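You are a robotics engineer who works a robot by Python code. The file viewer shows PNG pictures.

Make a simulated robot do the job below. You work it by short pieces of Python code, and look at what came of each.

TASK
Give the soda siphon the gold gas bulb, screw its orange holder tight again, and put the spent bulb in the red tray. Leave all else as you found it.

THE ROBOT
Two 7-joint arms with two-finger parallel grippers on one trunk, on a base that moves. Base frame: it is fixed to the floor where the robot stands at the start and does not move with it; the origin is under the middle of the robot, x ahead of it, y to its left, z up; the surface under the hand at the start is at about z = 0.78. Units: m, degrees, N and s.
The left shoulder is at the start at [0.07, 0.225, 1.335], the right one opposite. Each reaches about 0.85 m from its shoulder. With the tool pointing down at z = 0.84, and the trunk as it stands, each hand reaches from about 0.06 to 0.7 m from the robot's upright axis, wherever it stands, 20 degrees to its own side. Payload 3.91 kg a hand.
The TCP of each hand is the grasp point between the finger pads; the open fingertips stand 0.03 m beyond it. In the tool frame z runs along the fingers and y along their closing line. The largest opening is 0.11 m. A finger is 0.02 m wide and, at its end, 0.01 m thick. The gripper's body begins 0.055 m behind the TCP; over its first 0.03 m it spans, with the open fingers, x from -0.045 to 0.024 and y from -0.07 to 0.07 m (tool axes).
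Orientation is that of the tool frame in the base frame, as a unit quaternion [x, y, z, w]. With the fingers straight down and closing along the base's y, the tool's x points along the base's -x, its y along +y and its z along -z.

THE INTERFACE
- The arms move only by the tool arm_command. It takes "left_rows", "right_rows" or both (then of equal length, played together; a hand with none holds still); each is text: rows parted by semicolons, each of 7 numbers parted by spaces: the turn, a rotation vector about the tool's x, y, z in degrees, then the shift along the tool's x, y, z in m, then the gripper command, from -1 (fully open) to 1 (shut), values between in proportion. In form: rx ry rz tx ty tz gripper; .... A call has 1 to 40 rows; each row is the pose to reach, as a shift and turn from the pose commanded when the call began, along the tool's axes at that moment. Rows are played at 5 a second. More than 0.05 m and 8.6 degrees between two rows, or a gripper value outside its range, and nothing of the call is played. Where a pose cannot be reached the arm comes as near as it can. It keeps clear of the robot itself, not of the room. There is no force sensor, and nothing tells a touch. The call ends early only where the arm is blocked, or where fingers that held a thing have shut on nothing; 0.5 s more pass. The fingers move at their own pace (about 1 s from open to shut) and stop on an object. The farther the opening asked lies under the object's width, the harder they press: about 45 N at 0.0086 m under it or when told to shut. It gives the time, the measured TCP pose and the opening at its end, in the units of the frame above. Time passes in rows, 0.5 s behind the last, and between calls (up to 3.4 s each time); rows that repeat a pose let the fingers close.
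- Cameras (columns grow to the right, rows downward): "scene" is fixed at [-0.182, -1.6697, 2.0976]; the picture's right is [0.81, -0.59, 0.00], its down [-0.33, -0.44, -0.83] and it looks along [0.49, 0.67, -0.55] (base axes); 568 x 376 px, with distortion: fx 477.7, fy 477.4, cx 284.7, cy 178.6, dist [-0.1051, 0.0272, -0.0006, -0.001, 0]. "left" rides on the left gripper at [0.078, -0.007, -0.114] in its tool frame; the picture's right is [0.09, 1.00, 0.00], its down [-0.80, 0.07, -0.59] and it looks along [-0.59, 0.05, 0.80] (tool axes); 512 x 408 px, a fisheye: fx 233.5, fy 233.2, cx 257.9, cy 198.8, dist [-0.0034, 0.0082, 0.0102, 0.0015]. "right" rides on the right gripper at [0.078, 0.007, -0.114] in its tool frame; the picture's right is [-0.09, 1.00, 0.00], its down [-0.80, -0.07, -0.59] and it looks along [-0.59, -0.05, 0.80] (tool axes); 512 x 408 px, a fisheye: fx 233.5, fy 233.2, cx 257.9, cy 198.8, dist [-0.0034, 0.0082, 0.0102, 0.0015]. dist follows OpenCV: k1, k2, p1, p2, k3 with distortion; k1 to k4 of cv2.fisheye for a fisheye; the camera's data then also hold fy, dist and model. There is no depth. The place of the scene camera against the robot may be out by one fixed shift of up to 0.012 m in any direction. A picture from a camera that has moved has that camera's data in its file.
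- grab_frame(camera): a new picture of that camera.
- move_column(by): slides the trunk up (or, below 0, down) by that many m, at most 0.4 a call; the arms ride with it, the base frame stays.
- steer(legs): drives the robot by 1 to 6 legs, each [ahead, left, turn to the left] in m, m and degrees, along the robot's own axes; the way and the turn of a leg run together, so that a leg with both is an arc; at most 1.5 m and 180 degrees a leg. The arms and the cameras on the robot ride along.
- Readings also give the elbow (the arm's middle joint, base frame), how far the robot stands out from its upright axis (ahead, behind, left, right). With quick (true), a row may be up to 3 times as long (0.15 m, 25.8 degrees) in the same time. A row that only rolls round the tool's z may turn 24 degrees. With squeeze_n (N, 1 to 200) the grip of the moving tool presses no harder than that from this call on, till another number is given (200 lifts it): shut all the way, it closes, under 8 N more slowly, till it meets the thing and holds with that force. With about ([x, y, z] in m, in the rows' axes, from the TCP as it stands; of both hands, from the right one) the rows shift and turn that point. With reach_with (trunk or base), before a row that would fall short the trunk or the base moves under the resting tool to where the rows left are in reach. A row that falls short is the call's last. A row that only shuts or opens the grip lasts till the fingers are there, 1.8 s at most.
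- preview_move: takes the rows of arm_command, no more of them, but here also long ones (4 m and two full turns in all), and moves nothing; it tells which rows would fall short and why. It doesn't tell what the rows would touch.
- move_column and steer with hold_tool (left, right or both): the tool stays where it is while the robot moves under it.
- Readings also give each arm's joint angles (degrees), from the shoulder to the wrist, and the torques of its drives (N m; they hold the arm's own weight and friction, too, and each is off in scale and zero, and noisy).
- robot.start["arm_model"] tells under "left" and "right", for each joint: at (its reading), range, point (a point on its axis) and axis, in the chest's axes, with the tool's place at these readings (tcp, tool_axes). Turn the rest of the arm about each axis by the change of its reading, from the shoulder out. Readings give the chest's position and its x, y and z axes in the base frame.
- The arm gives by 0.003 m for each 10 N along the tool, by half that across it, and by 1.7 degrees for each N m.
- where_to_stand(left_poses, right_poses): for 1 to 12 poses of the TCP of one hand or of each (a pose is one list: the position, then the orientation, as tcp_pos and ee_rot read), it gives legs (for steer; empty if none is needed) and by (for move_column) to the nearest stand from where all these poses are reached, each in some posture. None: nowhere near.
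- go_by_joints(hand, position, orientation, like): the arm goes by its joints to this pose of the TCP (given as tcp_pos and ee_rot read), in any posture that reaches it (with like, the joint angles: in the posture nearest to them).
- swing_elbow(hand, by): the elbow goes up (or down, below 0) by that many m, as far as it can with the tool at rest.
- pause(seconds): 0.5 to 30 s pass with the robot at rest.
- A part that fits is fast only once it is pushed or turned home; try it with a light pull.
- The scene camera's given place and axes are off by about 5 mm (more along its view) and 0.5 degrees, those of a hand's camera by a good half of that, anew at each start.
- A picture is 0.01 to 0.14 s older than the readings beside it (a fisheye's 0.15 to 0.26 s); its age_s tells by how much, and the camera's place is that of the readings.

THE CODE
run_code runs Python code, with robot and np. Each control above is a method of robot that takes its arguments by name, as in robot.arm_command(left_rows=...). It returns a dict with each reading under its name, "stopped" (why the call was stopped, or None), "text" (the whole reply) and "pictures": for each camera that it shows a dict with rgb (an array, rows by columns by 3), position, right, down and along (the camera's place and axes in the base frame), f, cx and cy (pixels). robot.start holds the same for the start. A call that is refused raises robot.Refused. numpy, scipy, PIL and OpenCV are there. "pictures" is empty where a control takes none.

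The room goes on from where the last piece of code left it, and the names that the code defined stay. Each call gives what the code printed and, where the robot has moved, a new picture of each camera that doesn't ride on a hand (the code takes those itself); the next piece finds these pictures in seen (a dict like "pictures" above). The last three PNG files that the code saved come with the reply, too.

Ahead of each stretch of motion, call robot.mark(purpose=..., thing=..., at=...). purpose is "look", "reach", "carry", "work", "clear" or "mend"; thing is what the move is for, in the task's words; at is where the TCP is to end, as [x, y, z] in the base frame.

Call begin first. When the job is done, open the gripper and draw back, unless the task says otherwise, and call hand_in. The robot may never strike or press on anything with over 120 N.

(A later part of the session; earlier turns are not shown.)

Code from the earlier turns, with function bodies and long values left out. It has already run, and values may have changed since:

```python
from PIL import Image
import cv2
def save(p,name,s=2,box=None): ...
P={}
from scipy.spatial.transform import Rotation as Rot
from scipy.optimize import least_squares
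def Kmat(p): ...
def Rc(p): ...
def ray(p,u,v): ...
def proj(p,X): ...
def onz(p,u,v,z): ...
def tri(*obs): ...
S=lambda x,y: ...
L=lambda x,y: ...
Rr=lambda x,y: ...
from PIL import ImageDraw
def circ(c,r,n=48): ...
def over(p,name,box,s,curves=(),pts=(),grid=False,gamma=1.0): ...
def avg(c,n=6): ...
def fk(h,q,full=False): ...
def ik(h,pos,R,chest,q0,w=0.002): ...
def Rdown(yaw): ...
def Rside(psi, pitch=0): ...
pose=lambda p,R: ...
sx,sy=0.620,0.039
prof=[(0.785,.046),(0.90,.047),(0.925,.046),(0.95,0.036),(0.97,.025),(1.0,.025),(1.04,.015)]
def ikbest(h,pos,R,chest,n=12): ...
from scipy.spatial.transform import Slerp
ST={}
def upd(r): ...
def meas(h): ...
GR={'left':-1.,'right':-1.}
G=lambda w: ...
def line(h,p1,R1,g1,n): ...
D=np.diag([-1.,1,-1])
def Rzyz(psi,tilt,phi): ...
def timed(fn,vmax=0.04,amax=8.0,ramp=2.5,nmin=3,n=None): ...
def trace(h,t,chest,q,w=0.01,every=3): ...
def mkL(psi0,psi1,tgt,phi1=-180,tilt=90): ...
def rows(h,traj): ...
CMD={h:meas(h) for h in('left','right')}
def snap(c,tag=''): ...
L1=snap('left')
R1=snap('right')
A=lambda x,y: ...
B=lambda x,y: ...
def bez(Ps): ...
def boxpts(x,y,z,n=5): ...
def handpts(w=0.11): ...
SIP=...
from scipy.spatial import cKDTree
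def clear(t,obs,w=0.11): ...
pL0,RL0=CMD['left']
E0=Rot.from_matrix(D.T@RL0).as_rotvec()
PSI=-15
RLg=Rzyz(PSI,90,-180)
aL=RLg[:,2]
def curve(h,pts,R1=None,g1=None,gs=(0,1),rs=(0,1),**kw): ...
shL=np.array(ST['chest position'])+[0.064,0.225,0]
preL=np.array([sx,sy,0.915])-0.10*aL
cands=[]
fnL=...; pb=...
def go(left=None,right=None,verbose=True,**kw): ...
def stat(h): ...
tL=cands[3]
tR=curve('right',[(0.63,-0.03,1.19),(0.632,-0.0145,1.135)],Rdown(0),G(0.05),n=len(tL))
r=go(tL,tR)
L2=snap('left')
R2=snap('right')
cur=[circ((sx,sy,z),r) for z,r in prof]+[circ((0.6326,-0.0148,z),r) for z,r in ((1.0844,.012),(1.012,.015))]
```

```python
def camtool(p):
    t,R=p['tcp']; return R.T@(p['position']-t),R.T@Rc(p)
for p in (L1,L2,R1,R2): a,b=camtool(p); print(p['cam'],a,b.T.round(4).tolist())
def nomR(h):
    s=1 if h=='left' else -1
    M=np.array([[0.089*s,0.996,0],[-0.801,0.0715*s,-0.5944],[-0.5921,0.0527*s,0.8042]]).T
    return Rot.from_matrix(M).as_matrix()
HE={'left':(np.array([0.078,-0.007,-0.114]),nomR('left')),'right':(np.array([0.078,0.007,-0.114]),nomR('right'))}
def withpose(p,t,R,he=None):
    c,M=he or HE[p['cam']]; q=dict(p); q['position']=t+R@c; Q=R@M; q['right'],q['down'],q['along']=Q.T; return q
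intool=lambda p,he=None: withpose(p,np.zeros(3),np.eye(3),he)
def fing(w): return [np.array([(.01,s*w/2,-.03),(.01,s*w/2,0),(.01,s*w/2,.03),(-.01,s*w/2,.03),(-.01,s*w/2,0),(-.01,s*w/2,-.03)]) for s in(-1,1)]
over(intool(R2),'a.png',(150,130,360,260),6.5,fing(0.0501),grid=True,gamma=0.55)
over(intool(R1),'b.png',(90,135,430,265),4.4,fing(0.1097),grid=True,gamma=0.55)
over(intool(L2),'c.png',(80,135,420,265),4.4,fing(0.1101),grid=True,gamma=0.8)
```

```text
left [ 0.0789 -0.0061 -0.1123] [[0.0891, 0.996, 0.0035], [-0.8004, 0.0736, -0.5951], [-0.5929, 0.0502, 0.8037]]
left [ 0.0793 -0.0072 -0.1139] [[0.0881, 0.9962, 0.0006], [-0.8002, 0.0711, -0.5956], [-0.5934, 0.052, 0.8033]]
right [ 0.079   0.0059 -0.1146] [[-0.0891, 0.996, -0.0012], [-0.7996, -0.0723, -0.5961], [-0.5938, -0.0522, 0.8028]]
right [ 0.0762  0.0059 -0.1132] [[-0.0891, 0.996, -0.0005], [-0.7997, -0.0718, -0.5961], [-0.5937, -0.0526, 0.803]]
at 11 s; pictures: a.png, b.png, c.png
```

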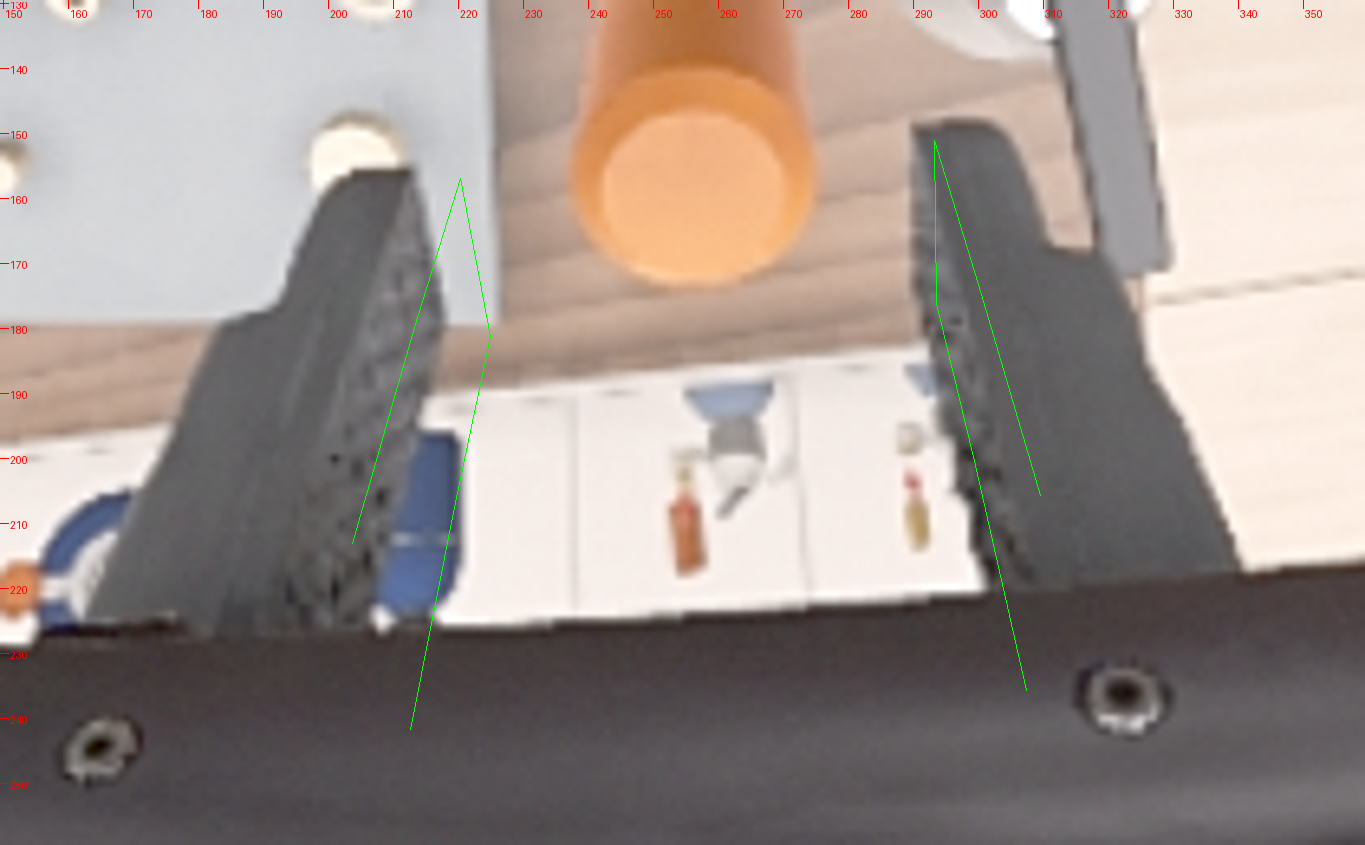

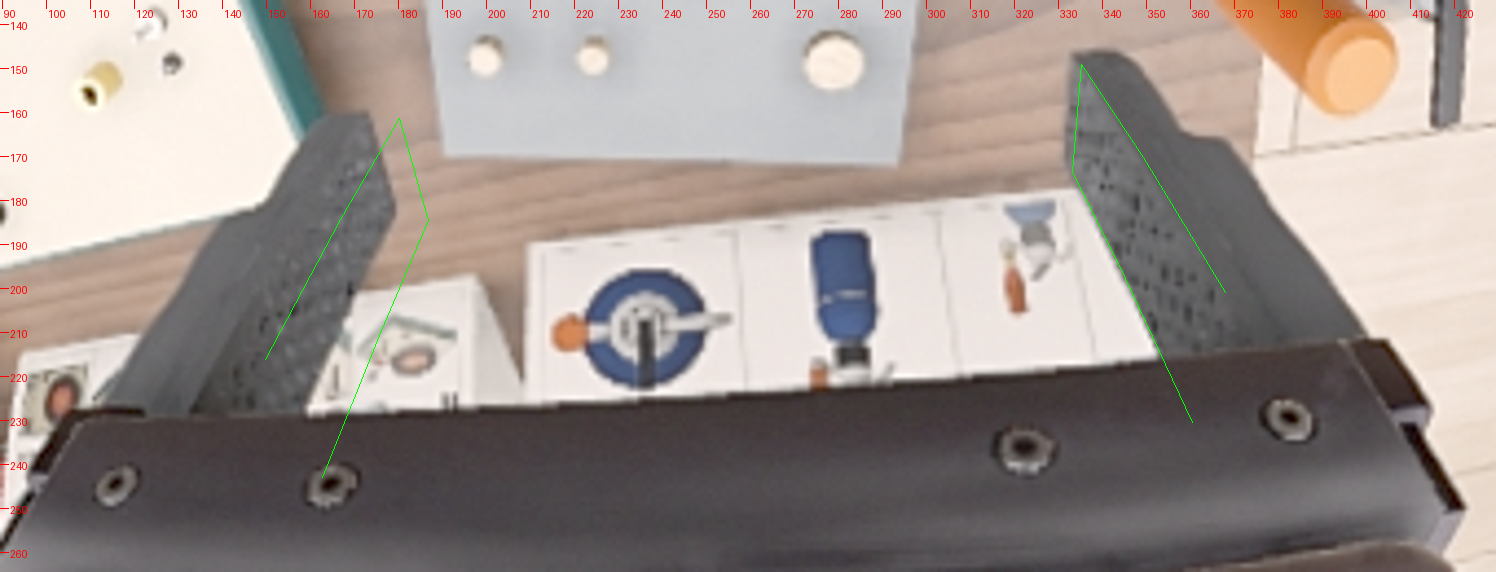

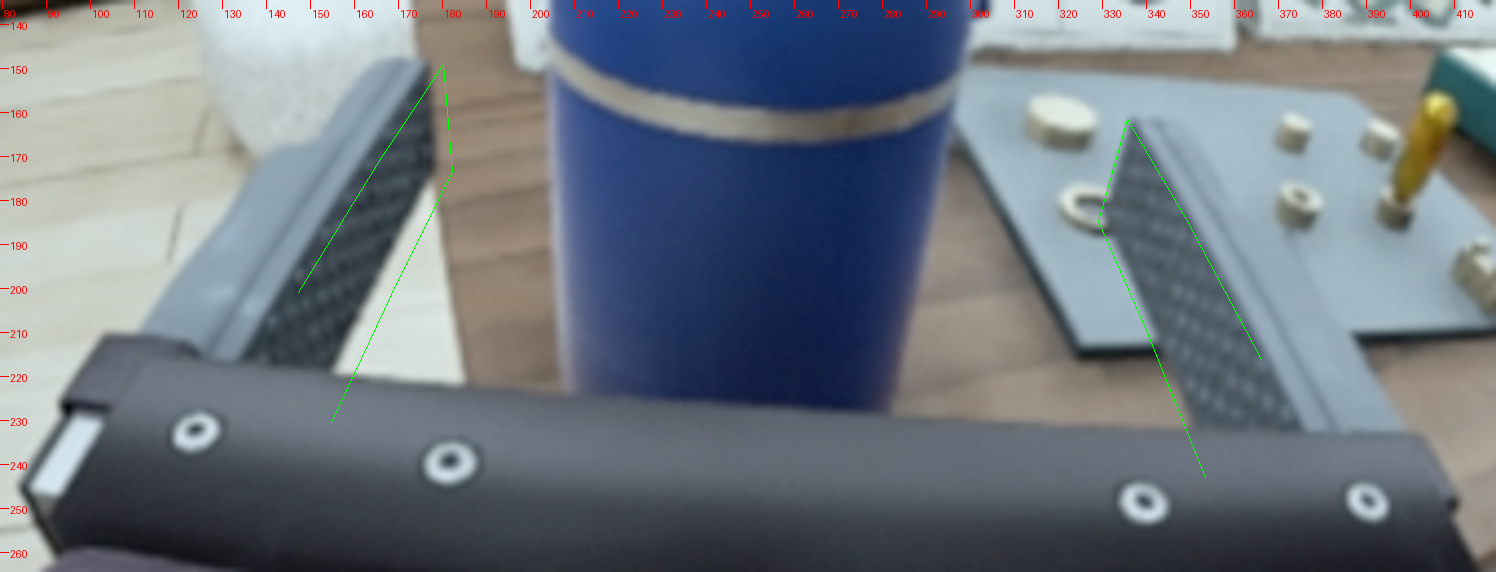

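```python
L0=dict(P['left']);L0['cam']='left';L0['tcp']=(np.array(robot.start['left_tcp_pos']),Rot.from_quat(robot.start['left_ee_rot']).as_matrix())
R0=dict(P['right']);R0['cam']='right';R0['tcp']=(np.array(robot.start['right_tcp_pos']),Rot.from_quat(robot.start['right_ee_rot']).as_matrix())
LM=dict(ring=(0.680,-0.222,0.802),big=(0.691,-0.123,0.795),p1=(0.731,-0.328,0.803),p2=(0.7376,-0.2686,0.803),disc=(0.7505,-0.1429,0.803),c1=(0.591,-0.3467,0.788),c2=(0.6223,-0.0791,0.788),c3=(0.795,-0.371,0.788),c4=(0.826,-0.103,0.788),ht=(0.6326,-0.015,1.0844))
def mosaic(views,names,fn,half=12,s=6):
    W=2*half*s; im=Image.new('RGB',(W*len(names),W*len(views))); org={}
    d=ImageDraw.Draw(im)
    for i,(vn,p) in enumerate(views):
        for j,n in enumerate(names):
            u,v=np.round(proj(p,LM[n])[0]).astype(int); org[vn,n]=(u-half-j*2*half,v-half-i*2*half,s)
            im.paste(Image.fromarray(p['rgb']).crop((u-half,v-half,u+half,v+half)).resize((W,W),Image.BICUBIC),(j*W,i*W)); d.text((j*W+2,i*W+2),vn+' '+n,fill=(255,0,0)); d.rectangle((j*W,i*W,j*W+W,i*W+W),outline=(0,0,0))
    im.save(fn); return org
V=dict(R0=R0,R1=R1,R2=R2,L0=L0,L1=L1,L2=L2)
org=mosaic(list(V.items()),list(LM),'a.png')
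```

```text
at 11 s; pictures: a.png
```

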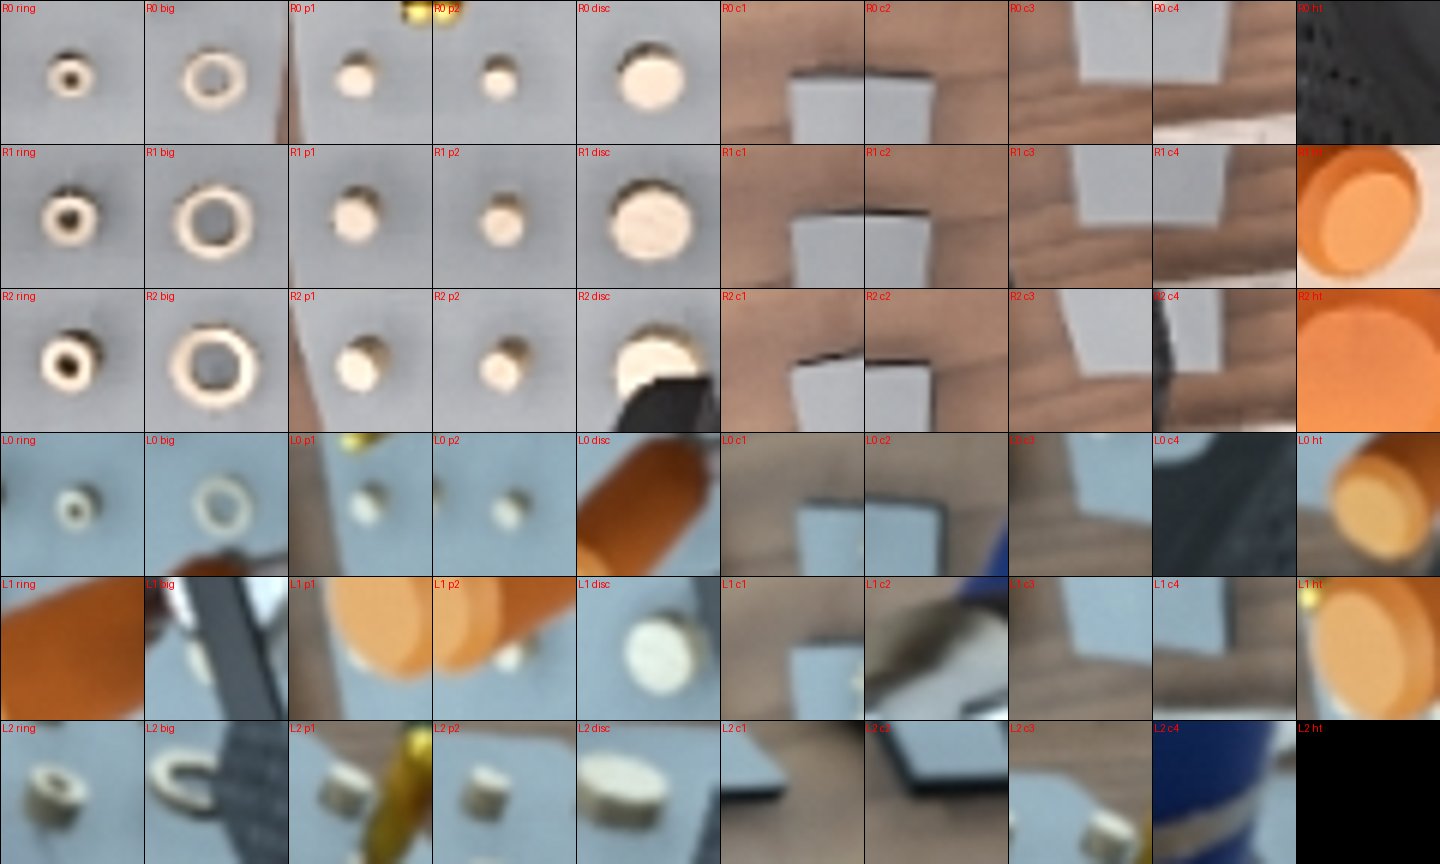

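```python
r=robot.grab_frame(camera='right'); print(r.keys(), r['pictures']['right']['position'],R2['position'])
picks=dict(
R0=dict(ring=(71,79),big=(214,80),p1=(356,81),p2=(499,83),disc=(652,81),c1=(789,79),c2=(935,82),c3=(1080,81),c4=(1222,83)),
R1=dict(ring=(69,222),big=(213,223),p1=(355,220),p2=(502,226),disc=(652,226),c1=(790,217),c2=(930,217),c3=(1080,226),c4=(1221,226),ht=(1366,219)),
R2=dict(ring=(67,367),big=(214,368),p1=(357,371),p2=(501,372),c1=(790,368),c2=(931,367),c3=(1083,376),c4=(1222,372)),
L0=dict(ring=(75,511),big=(222,509),p1=(365,508),p2=(507,513),c1=(796,507),c2=(939,510),c3=(1080,510),ht=(1373,515)),
L1=dict(disc=(660,657),c1=(789,648),c3=(1075,654),c4=(1228,654),ht=(1360,653)),
L2=dict(ring=(57,784),p1=(348,777),p2=(488,780),disc=(622,777),c1=(789,786),c2=(915,779)))
OBS=[]
for vn,d in picks.items():
    for n,(x,y) in d.items():
        u0,v0,s=org[vn,n]; OBS.append((vn,n,u0+x/s-.5,v0+y/s-.5))
OBS.append(('R2','ht',150+695/6.5-.5,130+188/6.5-.5))
cv=lambda b,s:(lambda x,y:(b[0]+x/s-.5,b[1]+y/s-.5))
f1,f2,f3=cv((150,130),6.5),cv((90,135),4.4),cv((80,135),4.4)
FO=[('right',.0501,-1,1,f1(411,169)),('right',.0501,-1,-1,f1(444,321)),('right',.0501,1,1,f1(912,124)),('right',.0501,1,-1,f1(914,282)),
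('right',.11,-1,1,f2(366,113)),('right',.11,-1,-1,f2(397,212)),('right',.11,1,1,f2(1071,53)),('right',.11,1,-1,f2(1064,160)),
('left',.11,-1,1,f3(428,63)),('left',.11,-1,-1,f3(436,168)),('left',.11,1,1,f3(1132,118)),('left',.11,1,-1,f3(1103,220))]
SO=[('right',i,f2(*q)) for i,q in enumerate([(116,485),(330,485),(1025,447),(1290,417)])]+[('left',i,f3(*q)) for i,q in enumerate([(196,430),(450,461),(1144,501),(1368,500)])]
def nomR(h):
    s=1 if h=='left' else -1
    return Rot.from_matrix(np.array([[0.089*s,0.996,0],[-0.7999,0.072*s,-0.5958],[-0.5935,0.0525*s,0.8032]]).T).as_matrix()
NOM={'left':(np.array([0.078,-0.007,-0.114]),nomR('left')),'right':(np.array([0.078,0.007,-0.114]),nomR('right'))}
def pictcp(p):
    c,M=NOM[p['cam']]; R=Rot.from_matrix(Rc(p)@M.T).as_matrix(); return p['position']-R@c,R
def bundle():
    names=list(LM); vs=list(V)
    def unpack(x):
        he={h:(NOM[h][0]+x[6*i:6*i+3]*1e-3,Rot.from_rotvec(x[6*i+3:6*i+6],degrees=True).as_matrix()@NOM[h][1]) for i,h in enumerate(('left','right'))}
        g=x[12:19]; k=19; lm={n:np.array(LM[n])+x[k+3*i:k+3*i+3]*1e-3 for i,n in enumerate(names)}; k+=3*len(names)
        ps={}
        for i,v in enumerate(vs):
            t,R=pictcp(V[v]); e=x[k+6*i:k+6*i+6]; ps[v]=(t+e[:3]*1e-3,Rot.from_rotvec(e[3:],degrees=True).as_matrix()@R)
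        return he,g,lm,ps,x[k:].reshape(-1,6)
    def f(x):
        he,g,lm,ps,e=unpack(x); res=[]
        Q={v:withpose(V[v],*ps[v],he[V[v]['cam']]) for v in vs}
        for vn,n,u,v in OBS: res+=list((proj(Q[vn],lm[n])[0]-(u,v))/0.3)
        T={'left':intool(L0,he['left']),'right':intool(R0,he['right'])}
        for h,w,s,sx_,uv in FO: res+=list((proj(T[h],(sx_*(.01+g[0]*1e-3),s*(w/2+g[1]*1e-3),.03+g[2]*1e-3))[0]-uv)/0.4)
        for h,i,uv in SO: res+=list((proj(T[h],(0.02+g[3]*1e-3,[-1,-1,1,1][i]*([.05+g[4]*1e-3,.027+g[5]*1e-3][i in(1,2)]),-0.065+g[6]*1e-3))[0]-uv)/0.4)
        return np.r_[res,x[0:3]/2.5,x[3:6]/.3,x[6:9]/2.5,x[9:12]/.3,g[:3]/[1,3,1.5],g[3:]/20,(e/[.7,.7,.7,.1,.1,.1]).ravel()]
    s=least_squares(f,np.zeros(19+3*len(names)+6*len(vs)),loss='soft_l1',f_scale=2)
    sd=np.sqrt(np.diag(np.linalg.inv(s.jac.T@s.jac)))
    print('rms',np.sqrt(np.mean(s.fun**2)),'max',np.abs(s.fun).max()); print('HE',s.x[:12].round(2),'\nsd',sd[:12].round(2),'\ng',s.x[12:19].round(2))
    return unpack(s.x)
he,g,lm,ps,e=bundle(); print(e.round(2))
for n in lm: print(n,lm[n])
HE=he
for v in('L2','R2'): print(v,ps[v][0],pictcp(V[v])[0],CMD[V[v]['cam']][0])
```

```text
dict_keys(['stopped', 'text', 'taken', 'pictures']) [ 0.5525 -0.0084  1.2488] [ 0.5525 -0.0084  1.2488]
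rms 0.49399200658868564 max 1.9062771732296648
HE [-0.7   0.44  0.92 -0.15 -0.17 -0.1  -2.3   2.91  0.42 -0.2  -0.09 -0.06] 
sd [0.54 0.2  1.1  0.06 0.13 0.08 0.55 0.31 1.1  0.09 0.13 0.09] 
g [-0.36  1.14 -0.96  3.42 -3.58 -1.51  0.27]
[[-0.46  0.07 -0.15 -0.    0.08  0.04]
 [ 0.29  0.33  0.16  0.02 -0.04  0.01]
 [-0.91  0.34  0.01 -0.    0.06 -0.01]
 [-0.14 -0.2   0.17 -0.04 -0.05 -0.03]
 [ 1.33 -0.14  0.08  0.03 -0.04  0.04]
 [ 0.09 -0.39 -0.28  0.01  0.03  0.01]]
ring [ 0.6836 -0.2186  0.8023]
big [ 0.6949 -0.1193  0.7961]
p1 [ 0.7356 -0.3248  0.8043]
p2 [ 0.7427 -0.2656  0.8042]
disc [ 0.7578 -0.1365  0.8029]
c1 [ 0.5932 -0.343   0.7891]
c2 [ 0.6258 -0.0761  0.7887]
c3 [ 0.7995 -0.3669  0.7911]
c4 [ 0.8312 -0.1002  0.7907]
ht [ 0.635  -0.0126  1.0866]
L2 [0.523  0.0653 0.9148] [0.523  0.0656 0.9151] [0.5234 0.0649 0.915 ]
R2 [ 0.6296 -0.0149  1.1348] [ 0.6306 -0.0152  1.1348] [ 0.632  -0.0145  1.135 ]
at 11 s; pictures: none, as the robot has not moved
```

```python
L2c=withpose(L2,*CMD['left']); R2c=withpose(R2,*CMD['right'])
def bearing(p,u,v):
    o,d=ray(p,u,v); return np.arctan2(d[1],d[0])
fa=cv((80,0),3.6)
o=L2c['position']; dist=np.hypot(0.623-o[0],0.041-o[1])
for n,a,b in [('body',(449,480),(797,500)),('body',(452,620),(772,640)),('collar',(543,150),(764,170)),('holder',(797,50),(907,60))]:
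    b1,b2=bearing(L2c,*fa(*a)),bearing(L2c,*fa(*b)); dd=dist if n!='holder' else np.hypot(0.635-o[0],-0.0126-o[1]); m=(b1+b2)/2
    print(n,o[:2]+dd*np.array([np.cos(m),np.sin(m)]),'r',dd*np.sin((b1-b2)/2))
def height(p,u,v,xy,r=0):
    o,d=ray(p,u,v); return o[2]+d[2]/np.hypot(*d[:2])*(np.hypot(*(np.array(xy)-o[:2]))-r)
print('holder rim z',height(L2c,*fa(846,112),(0.635,-0.0126),.014),'inlet bottom',height(L2c,*fa(848,170),(0.635,-0.0126)),'collar',height(L2c,*fa(650,245),(0.623,0.041),.026),'band',height(L2c,*fa(630,586),(0.623,0.041),.046),'cyl top',height(L2c,*fa(452,450),(0.623,0.041),.005))
print('holder top by right cmd',onz(R2c,*f1(695,188),1.0866))
cur=[circ((0.623,0.042,z),r) for z,r in prof]
over(L2c,'a.png',(170,0,350,200),5,cur,grid=True)
for z in (0.915,0.92):
  for back in (0.005,0.012):
    q=withpose(L2,np.array([0.623,0.042,z])-back*aL,RLg); print(z,back,proj(q,[(0.635,-0.0126,zz) for zz in(1.005,1.018,1.025,1.03)]).round(0).tolist())
```

```text
body [0.6233 0.0421] r 0.04680113412499524
body [0.6232 0.0418] r 0.04714857144751457
collar [0.6233 0.0421] r 0.02631029540711802
holder [ 0.6352 -0.0122] r 0.014587115865432883
holder rim z 1.01757561809948 inlet bottom 1.0026409738529238 collar 0.9776206548517071 band 0.9032350923425433 cyl top 0.9204898453888744
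holder top by right cmd [ 0.6375 -0.0122  1.0866]
0.915 0.005 [[353.0, 45.0], [356.0, 25.0], [358.0, 14.0], [359.0, 6.0]]
0.915 0.012 [[349.0, 45.0], [352.0, 26.0], [354.0, 15.0], [355.0, 8.0]]
0.92 0.005 [[352.0, 52.0], [355.0, 32.0], [357.0, 22.0], [358.0, 14.0]]
0.92 0.012 [[348.0, 52.0], [351.0, 33.0], [353.0, 23.0], [354.0, 15.0]]
at 11 s; pictures: a.png
```

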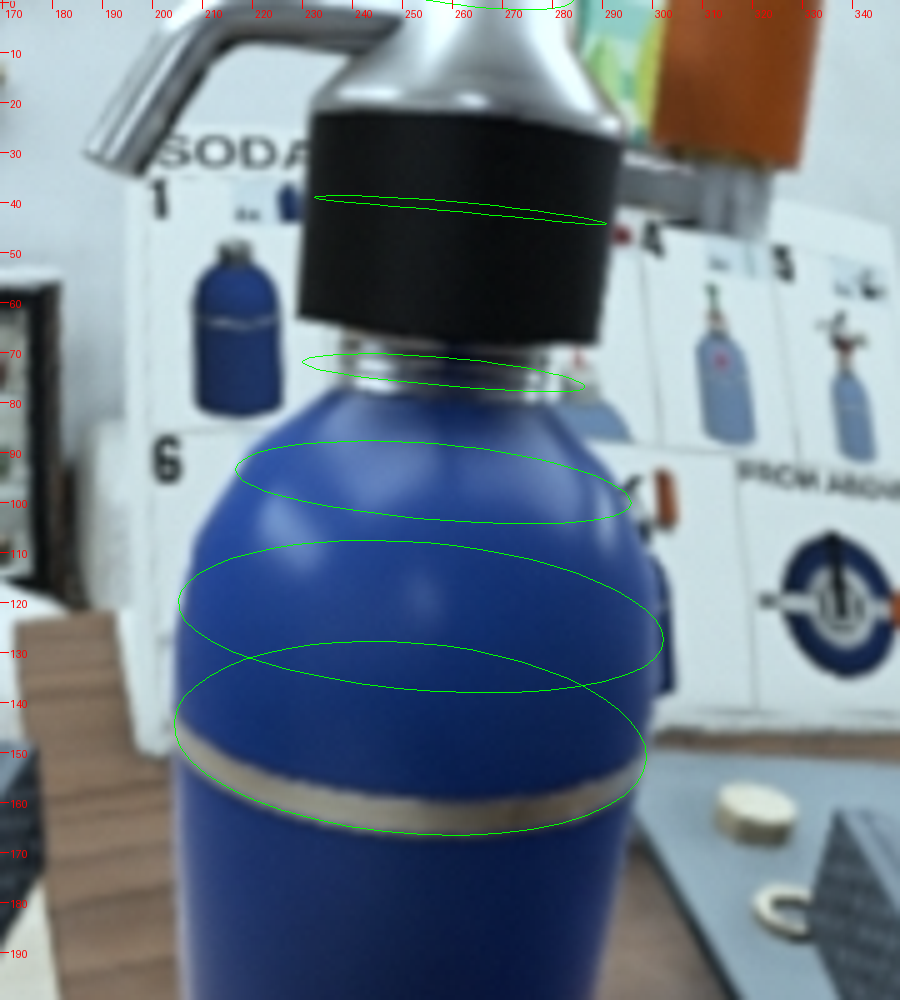

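```python
SAX=np.array([0.6233,0.042])
gL=np.r_[SAX,0.916]-0.011*aL
robot.mark(purpose='reach',thing='soda siphon',at=[float(x) for x in gL])
t=curve('left',[gL],vmax=0.025); t+=[(gL,RLg,1.0)]
print(len(t),robot.preview_move(left_rows=rows('left',t))['text'])
r=go(t,squeeze_n=40); stat('right')
L3=snap('left'); R3=snap('right')
L3c=withpose(L3,*CMD['left']); R3c=withpose(R3,*CMD['right'])
print(pictcp(L3)[0],pictcp(R3)[0])
hc=[circ((0.6375,-0.0122,z),r) for z,r in ((1.0866,.0117),(1.0176,.0146))]
over(L3c,'a.png',(80,0,440,250),3.6,grid=True); over(R3c,'b.png',(200,90,340,200),9,hc,grid=True)
```

```text
8 every row is in reach
left t 13.6 [0.6117 0.0449 0.9152] err mm [-1.   0.1 -0.8] rot [ 0.38 -0.06 -0.17] open 0.0936 
   q [24.7, 34.8, -87.7, 104.1, 64.3, -17.1, -152.3] tq [8.08, 0.77, 5.3, 7.25, 0.76, 0.93, -0.26]
right t 13.6 [ 0.6289 -0.015   1.1344] err mm [-3.1 -0.5 -0.6] rot [ 0.    0.   -0.11] open 0.0501 
   q [132.5, 5.2, -120.6, 82.2, -70.9, 45.0, 163.0] tq [16.85, 2.9, 3.49, -4.39, -0.1, 0.07, -0.05]
[0.6122 0.0447 0.9155] [ 0.6307 -0.0155  1.1342]
at 14 s; pictures: scene, a.png, b.png
```

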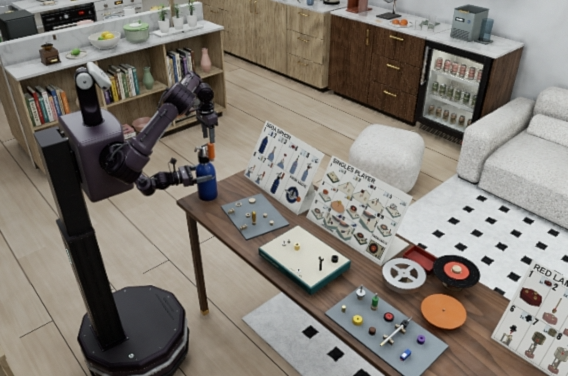

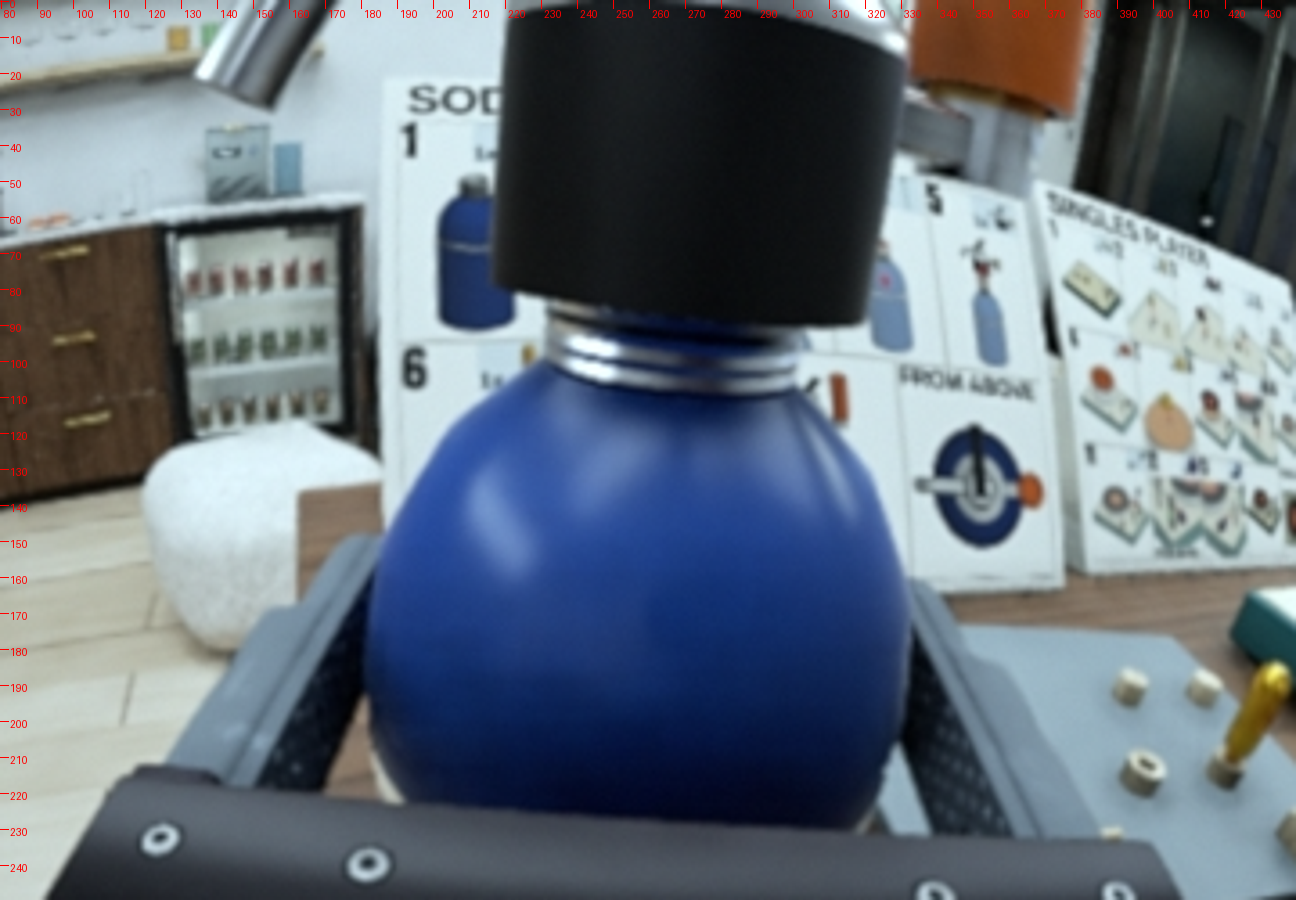

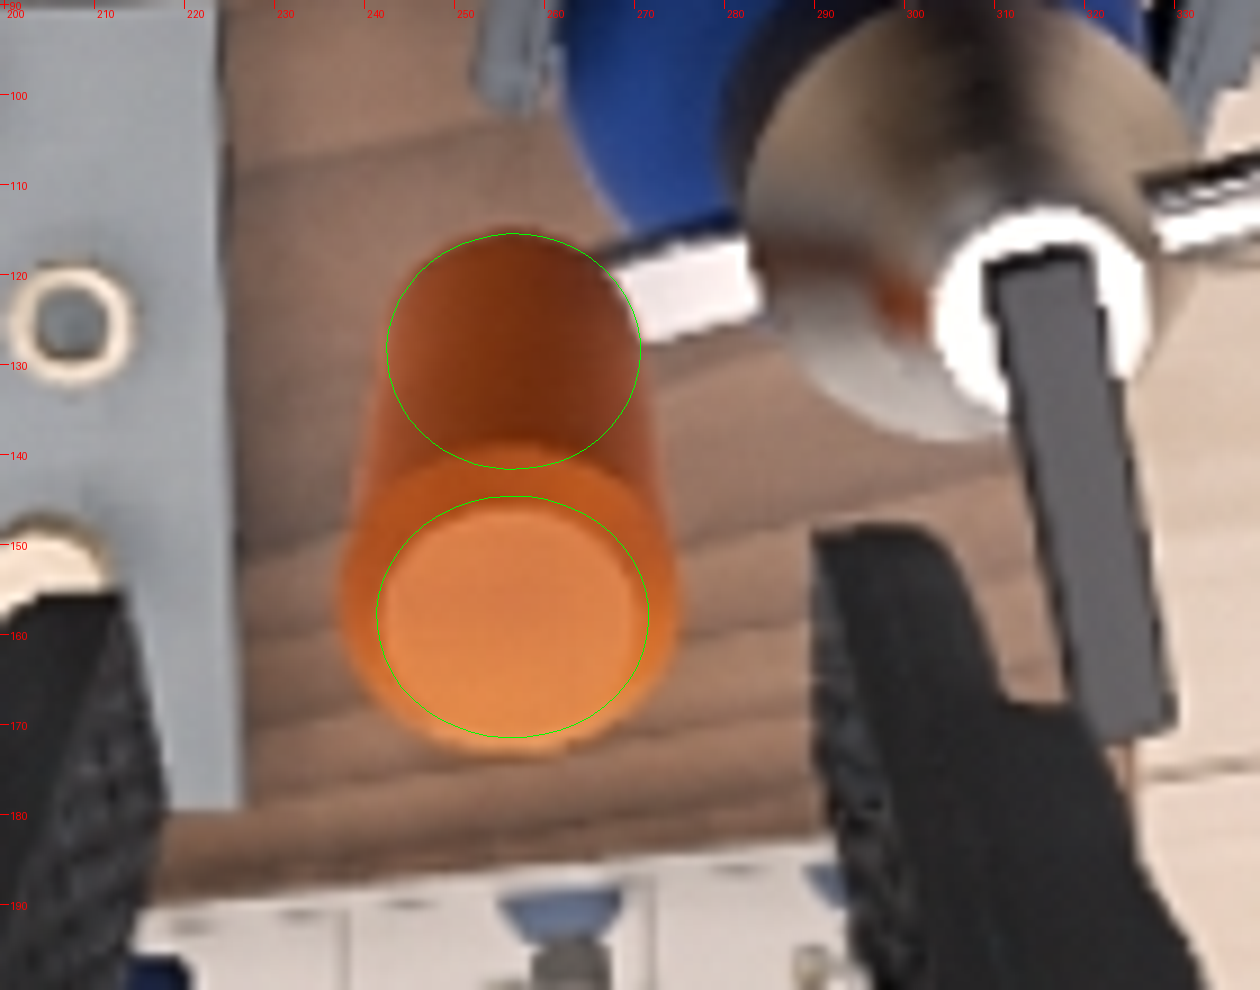

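```python
HX=np.array([0.6375,-0.0123]); ZH=1.070
robot.mark(purpose='reach',thing='orange holder',at=[0.6375,-0.0123,ZH])
t=curve('right',[np.r_[HX,1.12],np.r_[HX,1.10],np.r_[HX,ZH]],vmax=0.025); t+=[(t[-1][0],t[-1][1],1.0)]
r=go(right=t); stat('left')
def look(tag='',rc=(),lc=(),rbox=(180,90,340,230),rs=6,lbox=(310,0,400,70),ls=10,gamma=0.8):
    a=snap('left',tag); b=snap('right',tag); a['cmd']=CMD['left']; b['cmd']=CMD['right']
    print('pic tcp err R',((pictcp(b)[0]-CMD['right'][0])*1e3).round(1),'L',((pictcp(a)[0]-CMD['left'][0])*1e3).round(1))
    a=withpose(a,*CMD['left']); b=withpose(b,*CMD['right'])
    over(a,'a.png',lbox,ls,lc,grid=True,gamma=gamma); over(b,'b.png',rbox,rs,rc,grid=True,gamma=gamma); return a,b
hc=[circ((*HX,z),r) for z,r in ((1.0866,.0108),(1.0176,.0146))]
L4,R4=look('grip holder',hc)
```

```text
right t 16.3 [ 0.6353 -0.0134  1.0708] err mm [-2.2 -1.1  0.8] rot [0.11 0.11 0.  ] open 0.0286 
   q [124.1, 5.9, -119.9, 83.2, -68.5, 36.5, 165.2] tq [17.69, 1.93, 5.11, -3.95, 0.27, 0.15, -0.06]
left t 16.3 [0.6117 0.0453 0.9151] err mm [-1.   0.5 -0.9] rot [ 0.29 -0.13 -0.26] open 0.0936 
   q [24.6, 34.9, -87.7, 104.1, 64.3, -17.1, -152.2] tq [8.46, -0.46, 3.83, 7.43, 0.44, 1.09, -0.42]
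pic tcp err R [-1.4 -1.7  0.1] L [-0.4  0.3 -0.6]
at 16 s; pictures: scene, a.png, b.png
```

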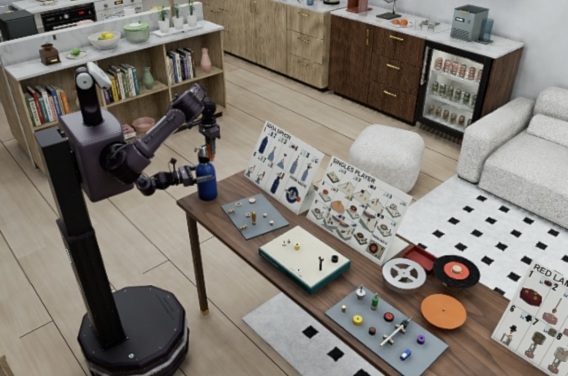

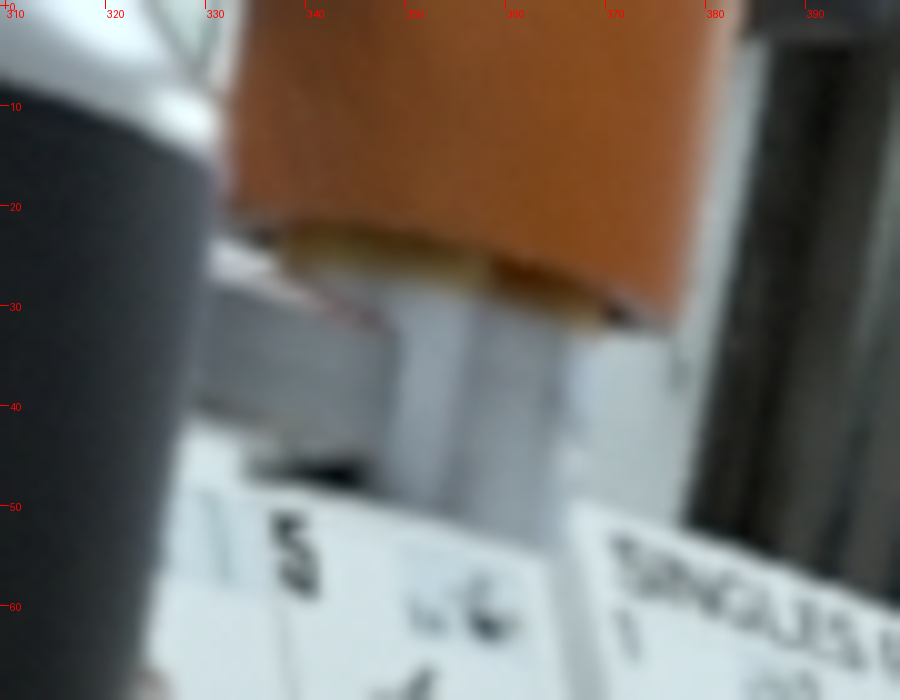

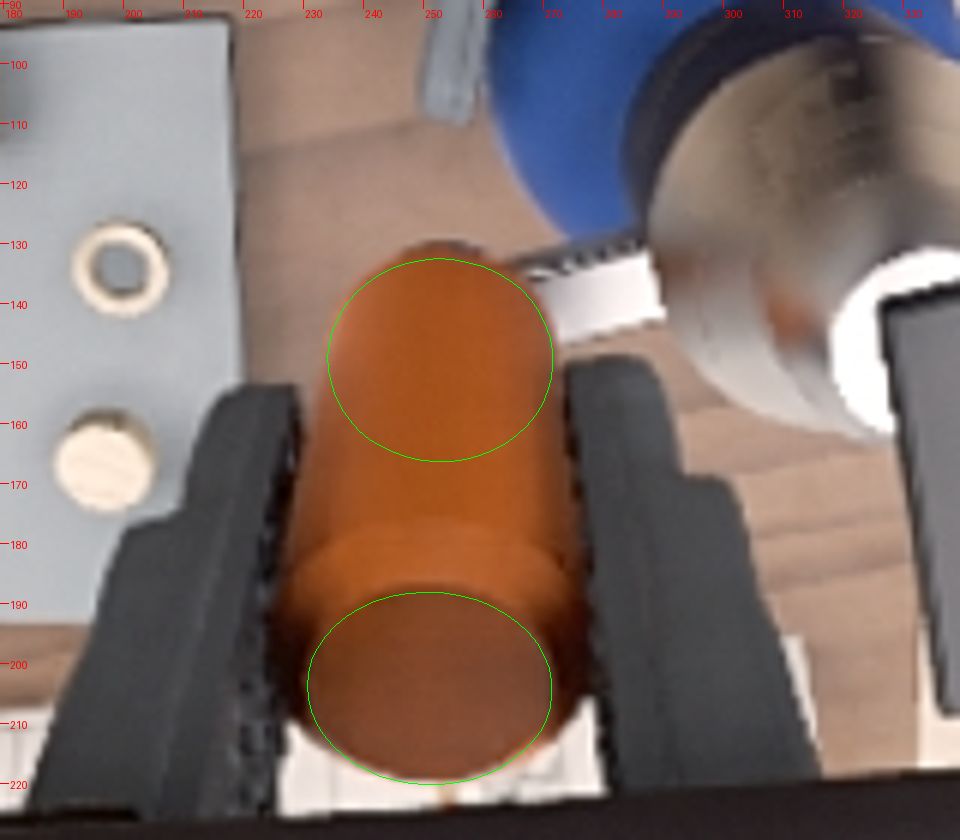

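```python
YAW=0.
def turn(dyaw,dz=0.,g=None,xy=None,step=20,gfirst=False):
    p0=CMD['right'][0]; y0=YAW; g0=GR['right']; g=g0 if g is None else g
    p1=p0+[0,0,dz]
    if xy is not None: p1[:2]=xy
    return timed(lambda s:(p0+(p1-p0)*s,Rdown(y0+dyaw*s),g),amax=step,ramp=1.5,nmin=2)
from scipy.ndimage import map_coordinates,gaussian_filter
def rim(p,us=range(346,372,2)):
    im=p['rgb'].astype(float); o=im[...,0]-im[...,1]; out=[]
    for u in us:
        c=o[:45,u]; top=np.median(c[1:4]); 
        if top<25: continue
        k=np.argmax(c<top*0.6); out.append(k-1+(c[k-1]-top*.6)/(c[k-1]-c[k]))
    return np.mean(out) if out else None
def shift(a,b,box):
    A=cv2.cvtColor(a['rgb'],cv2.COLOR_RGB2GRAY).astype(float); B=cv2.cvtColor(b['rgb'],cv2.COLOR_RGB2GRAY).astype(float)
    vv,uu=np.mgrid[box[1]:box[3],box[0]:box[2]]; T=A[vv,uu].ravel()
    return least_squares(lambda x:x[2]*map_coordinates(B,[vv.ravel()+x[1],uu.ravel()+x[0]],order=1,mode='nearest')+x[3]-T,[0.01,0.01,1,0],diff_step=None).x[:2].round(2)
robot.mark(purpose='work',thing='orange holder',at=[0.6375,-0.0123,ZH+0.002])
t=turn(100,0.0007,step=16); print(len(t),robot.preview_move(right_rows=rows('right',t))['text'])
r=go(right=t); YAW+=100; stat('left')
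L5,R5=look('t100',hc)
print(rim(L3),rim(L4),rim(L5),'collar',shift(L4,L5,(300,60,335,100)),'spout',shift(L4,L5,(130,2,175,33)))
```

```text
8 every row is in reach
right t 18.3 [ 0.635  -0.0133  1.0712] err mm [-2.5 -1.   0.5] rot [ 0.15  0.18 -0.3 ] open 0.0286 
   q [132.3, 1.5, -131.7, 86.7, -52.2, 44.0, 74.2] tq [15.43, 1.59, 3.37, -4.29, 0.27, 0.55, -0.14]
left t 18.3 [0.6118 0.0452 0.915 ] err mm [-0.9  0.4 -1. ] rot [-0.03 -0.13 -0.26] open 0.0936 
   q [24.7, 35.0, -87.7, 103.9, 64.0, -16.9, -151.7] tq [7.29, 0.98, 4.52, 6.43, 0.49, 0.18, -0.41]
pic tcp err R [-0.7 -1.9 -0.3] L [-0.2  0.9  0.9]
25.031625596625595 24.995543345543346 24.227802197802195 collar [-0.54  0.05] spout [0.1 0. ]
at 18 s; pictures: scene, a.png, b.png
```

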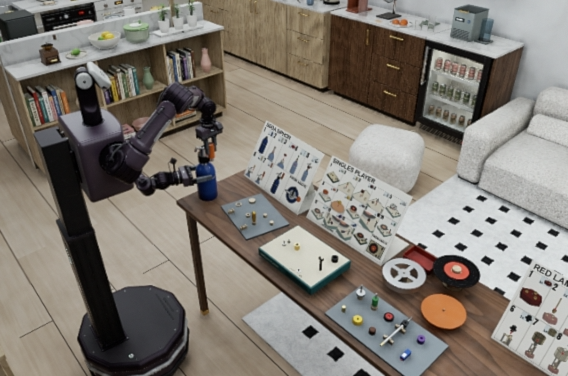

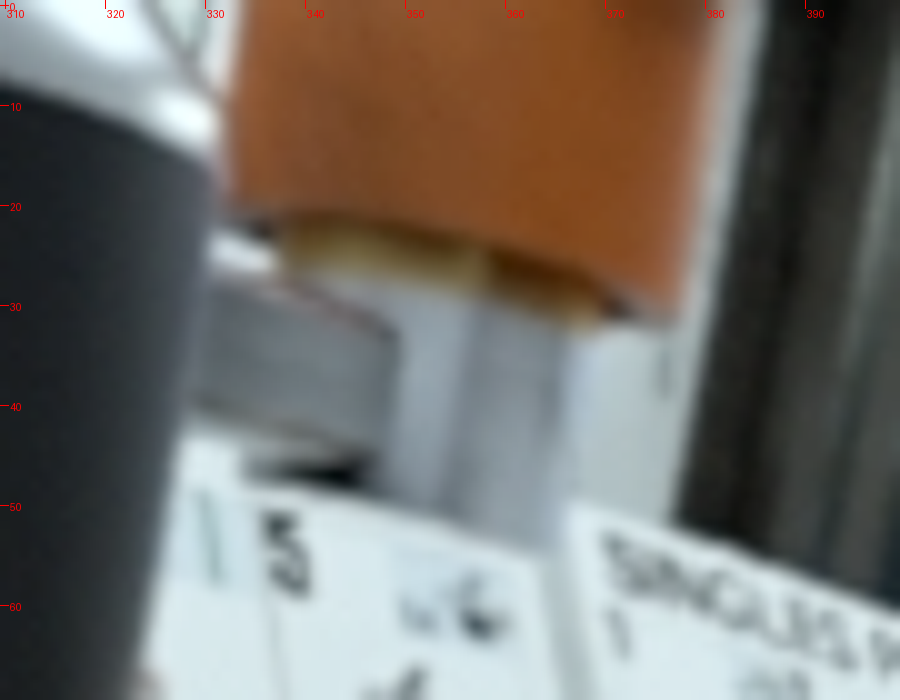

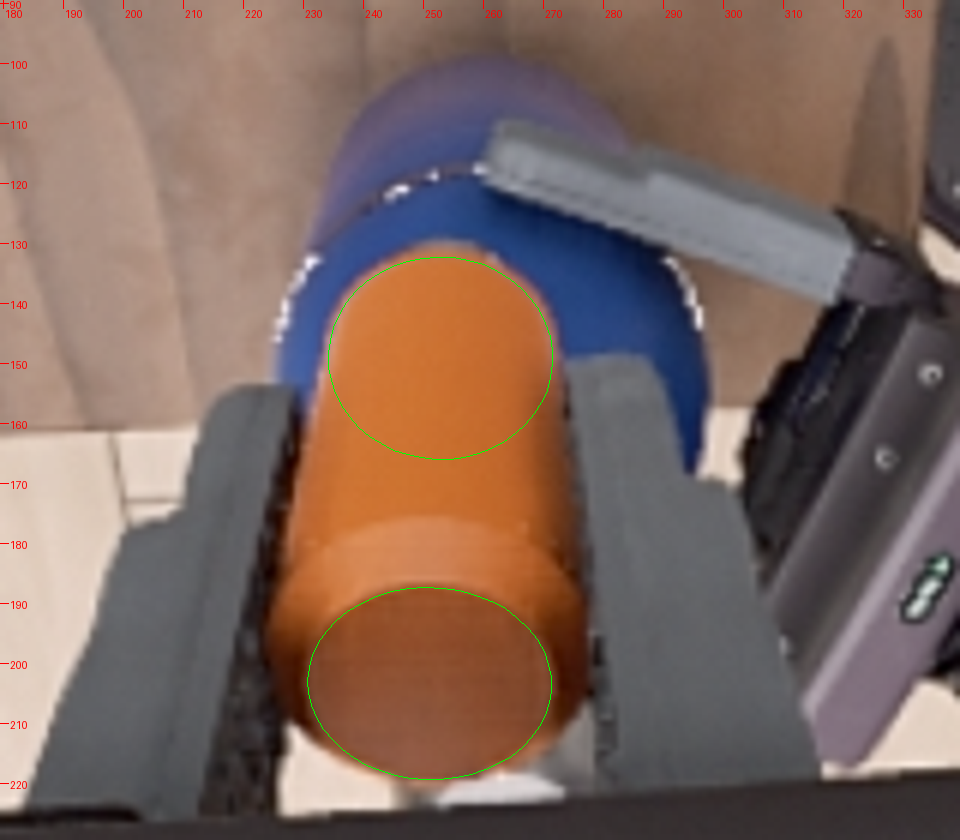

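```python
t=turn(230,0.0017,step=22); print(len(t),robot.preview_move(right_rows=rows('right',t))['text'])
r=go(right=t); YAW+=230; stat('left'); print([l for l in r['text'].split('\n') if 'allow' in l])
L6,R6=look('t330',hc)
print(rim(L6),'collar',shift(L4,L6,(300,60,335,100)),'spout',shift(L4,L6,(130,2,175,33)))
```

```text
12 every row is in reach
right t 21.0 [ 0.6353 -0.0131  1.0722] err mm [-2.2 -0.8 -0.2] rot [ 0.11 -0.03  0.02] open 0.0286 
   q [135.6, -0.4, -136.2, 88.0, -44.8, 46.9, -151.4] tq [16.73, 2.25, 3.59, -4.81, 0.35, 0.51, -0.11]
left t 21.0 [0.6117 0.0453 0.9151] err mm [-1.   0.5 -0.9] rot [ 0.14 -0.05 -0.25] open 0.0936 
   q [24.7, 35.0, -87.7, 104.0, 64.1, -16.9, -151.8] tq [7.69, 2.07, 4.46, 6.34, 0.34, 0.22, -0.29]
["right joints allow a turn about the tool's z of: [340.0, -30.0]"]
pic tcp err R [-1.3 -1.3  0.3] L [-0.1  1.   0.9]
21.98727716727717 collar [-0.58  0.09] spout [0.1  0.06]
at 21 s; pictures: scene, a.png, b.png
```

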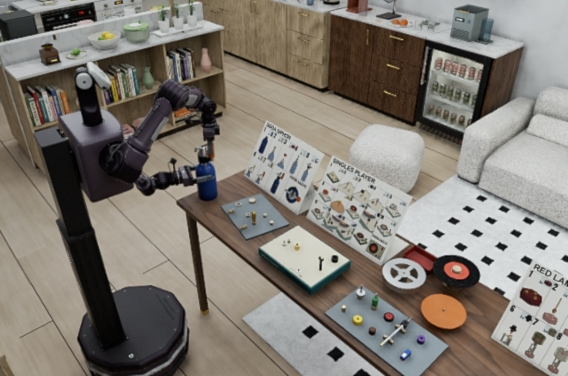

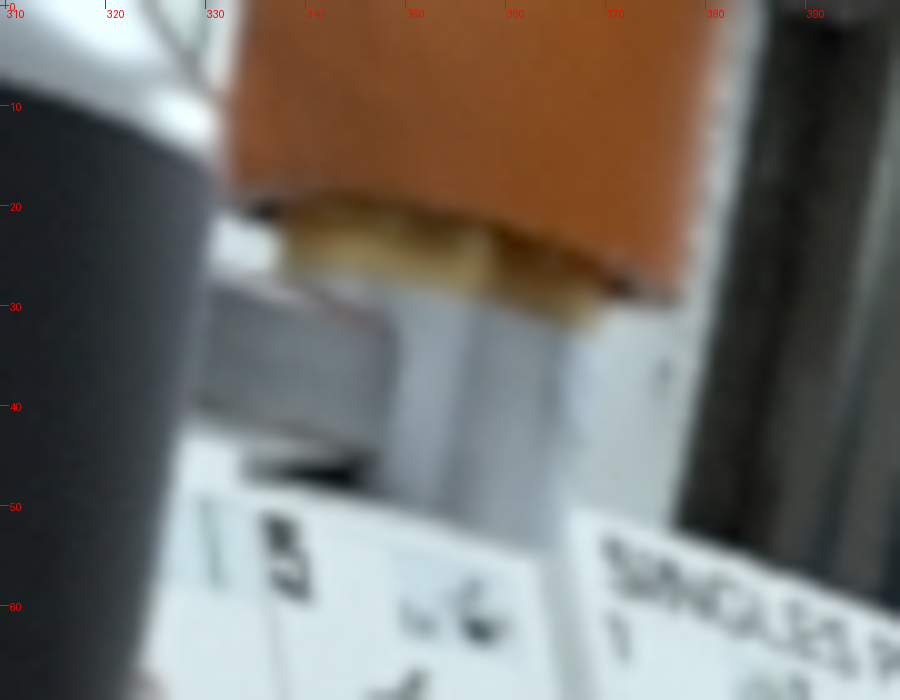

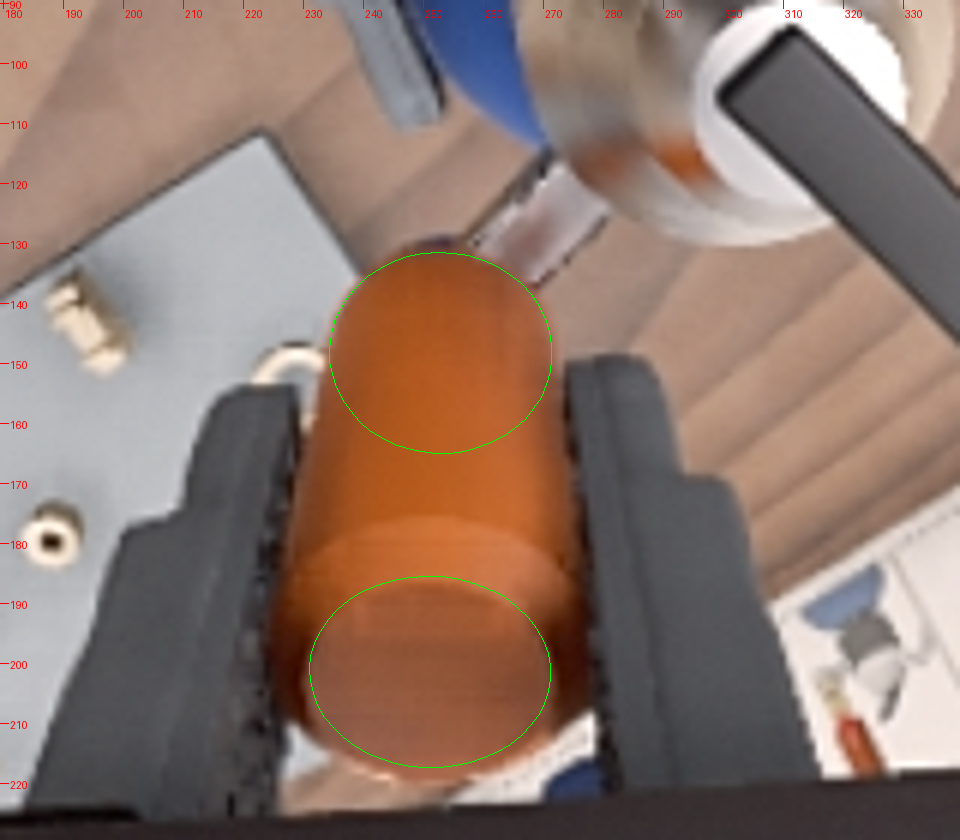

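```python
def helix(xy,z0,z1,y0,y1,g,step=22):
    return timed(lambda s:(np.r_[xy,z0+(z1-z0)*s],Rdown(y0+(y1-y0)*s),g),amax=step,ramp=1.5,nmin=2)
def gripline(t,g): return [(t[-1][0],t[-1][1],g)]
here=lambda h='right':[(CMD[h][0],CMD[h][1],GR[h])]
z=CMD['right'][0][2]; z1=ZH+0.00183
t=gripline(here(),G(0.040)); t+=helix(HX,z,z1,330,10,G(0.040)); t+=gripline(t,1.0); t+=helix(HX,z1,z1+0.00183+0.0015,10,340,1.0)
print(len(t),robot.preview_move(right_rows=rows('right',t))['text'])
robot.mark(purpose='work',thing='orange holder',at=[0.6375,-0.0123,float(t[-1][0][2])])
r=go(right=t); YAW=340; stat('left')
L7,R7=look('t660',hc)
print(rim(L7),'collar',shift(L4,L7,(300,60,335,100)),'spout',shift(L4,L7,(130,2,175,33)))
```

```text
35 every row is in reach
right t 29.6 [ 0.6352 -0.0113  1.0744] err mm [-2.3  1.  -0.8] rot [ 0.25  0.07 -0.08] open 0.0291 
   q [136.9, -1.5, -138.0, 88.4, -41.8, 48.0, -159.6] tq [17.62, 3.89, 3.21, -6.21, 0.21, 0.33, -0.16]
left t 29.6 [0.6116 0.0454 0.9151] err mm [-1.1  0.6 -0.9] rot [-0.03  0.05 -0.4 ] open 0.0936 
   q [24.7, 35.0, -87.7, 104.0, 64.1, -16.8, -151.7] tq [8.27, 2.82, 3.83, 5.75, 0.2, 0.01, -0.27]
pic tcp err R [-2.4 -0.9 -0.2] L [ 0.3  0.8 -0.5]
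19.199700854700854 collar [-0.69  0.1 ] spout [0.08 0.07]
at 30 s; pictures: scene, a.png, b.png
```

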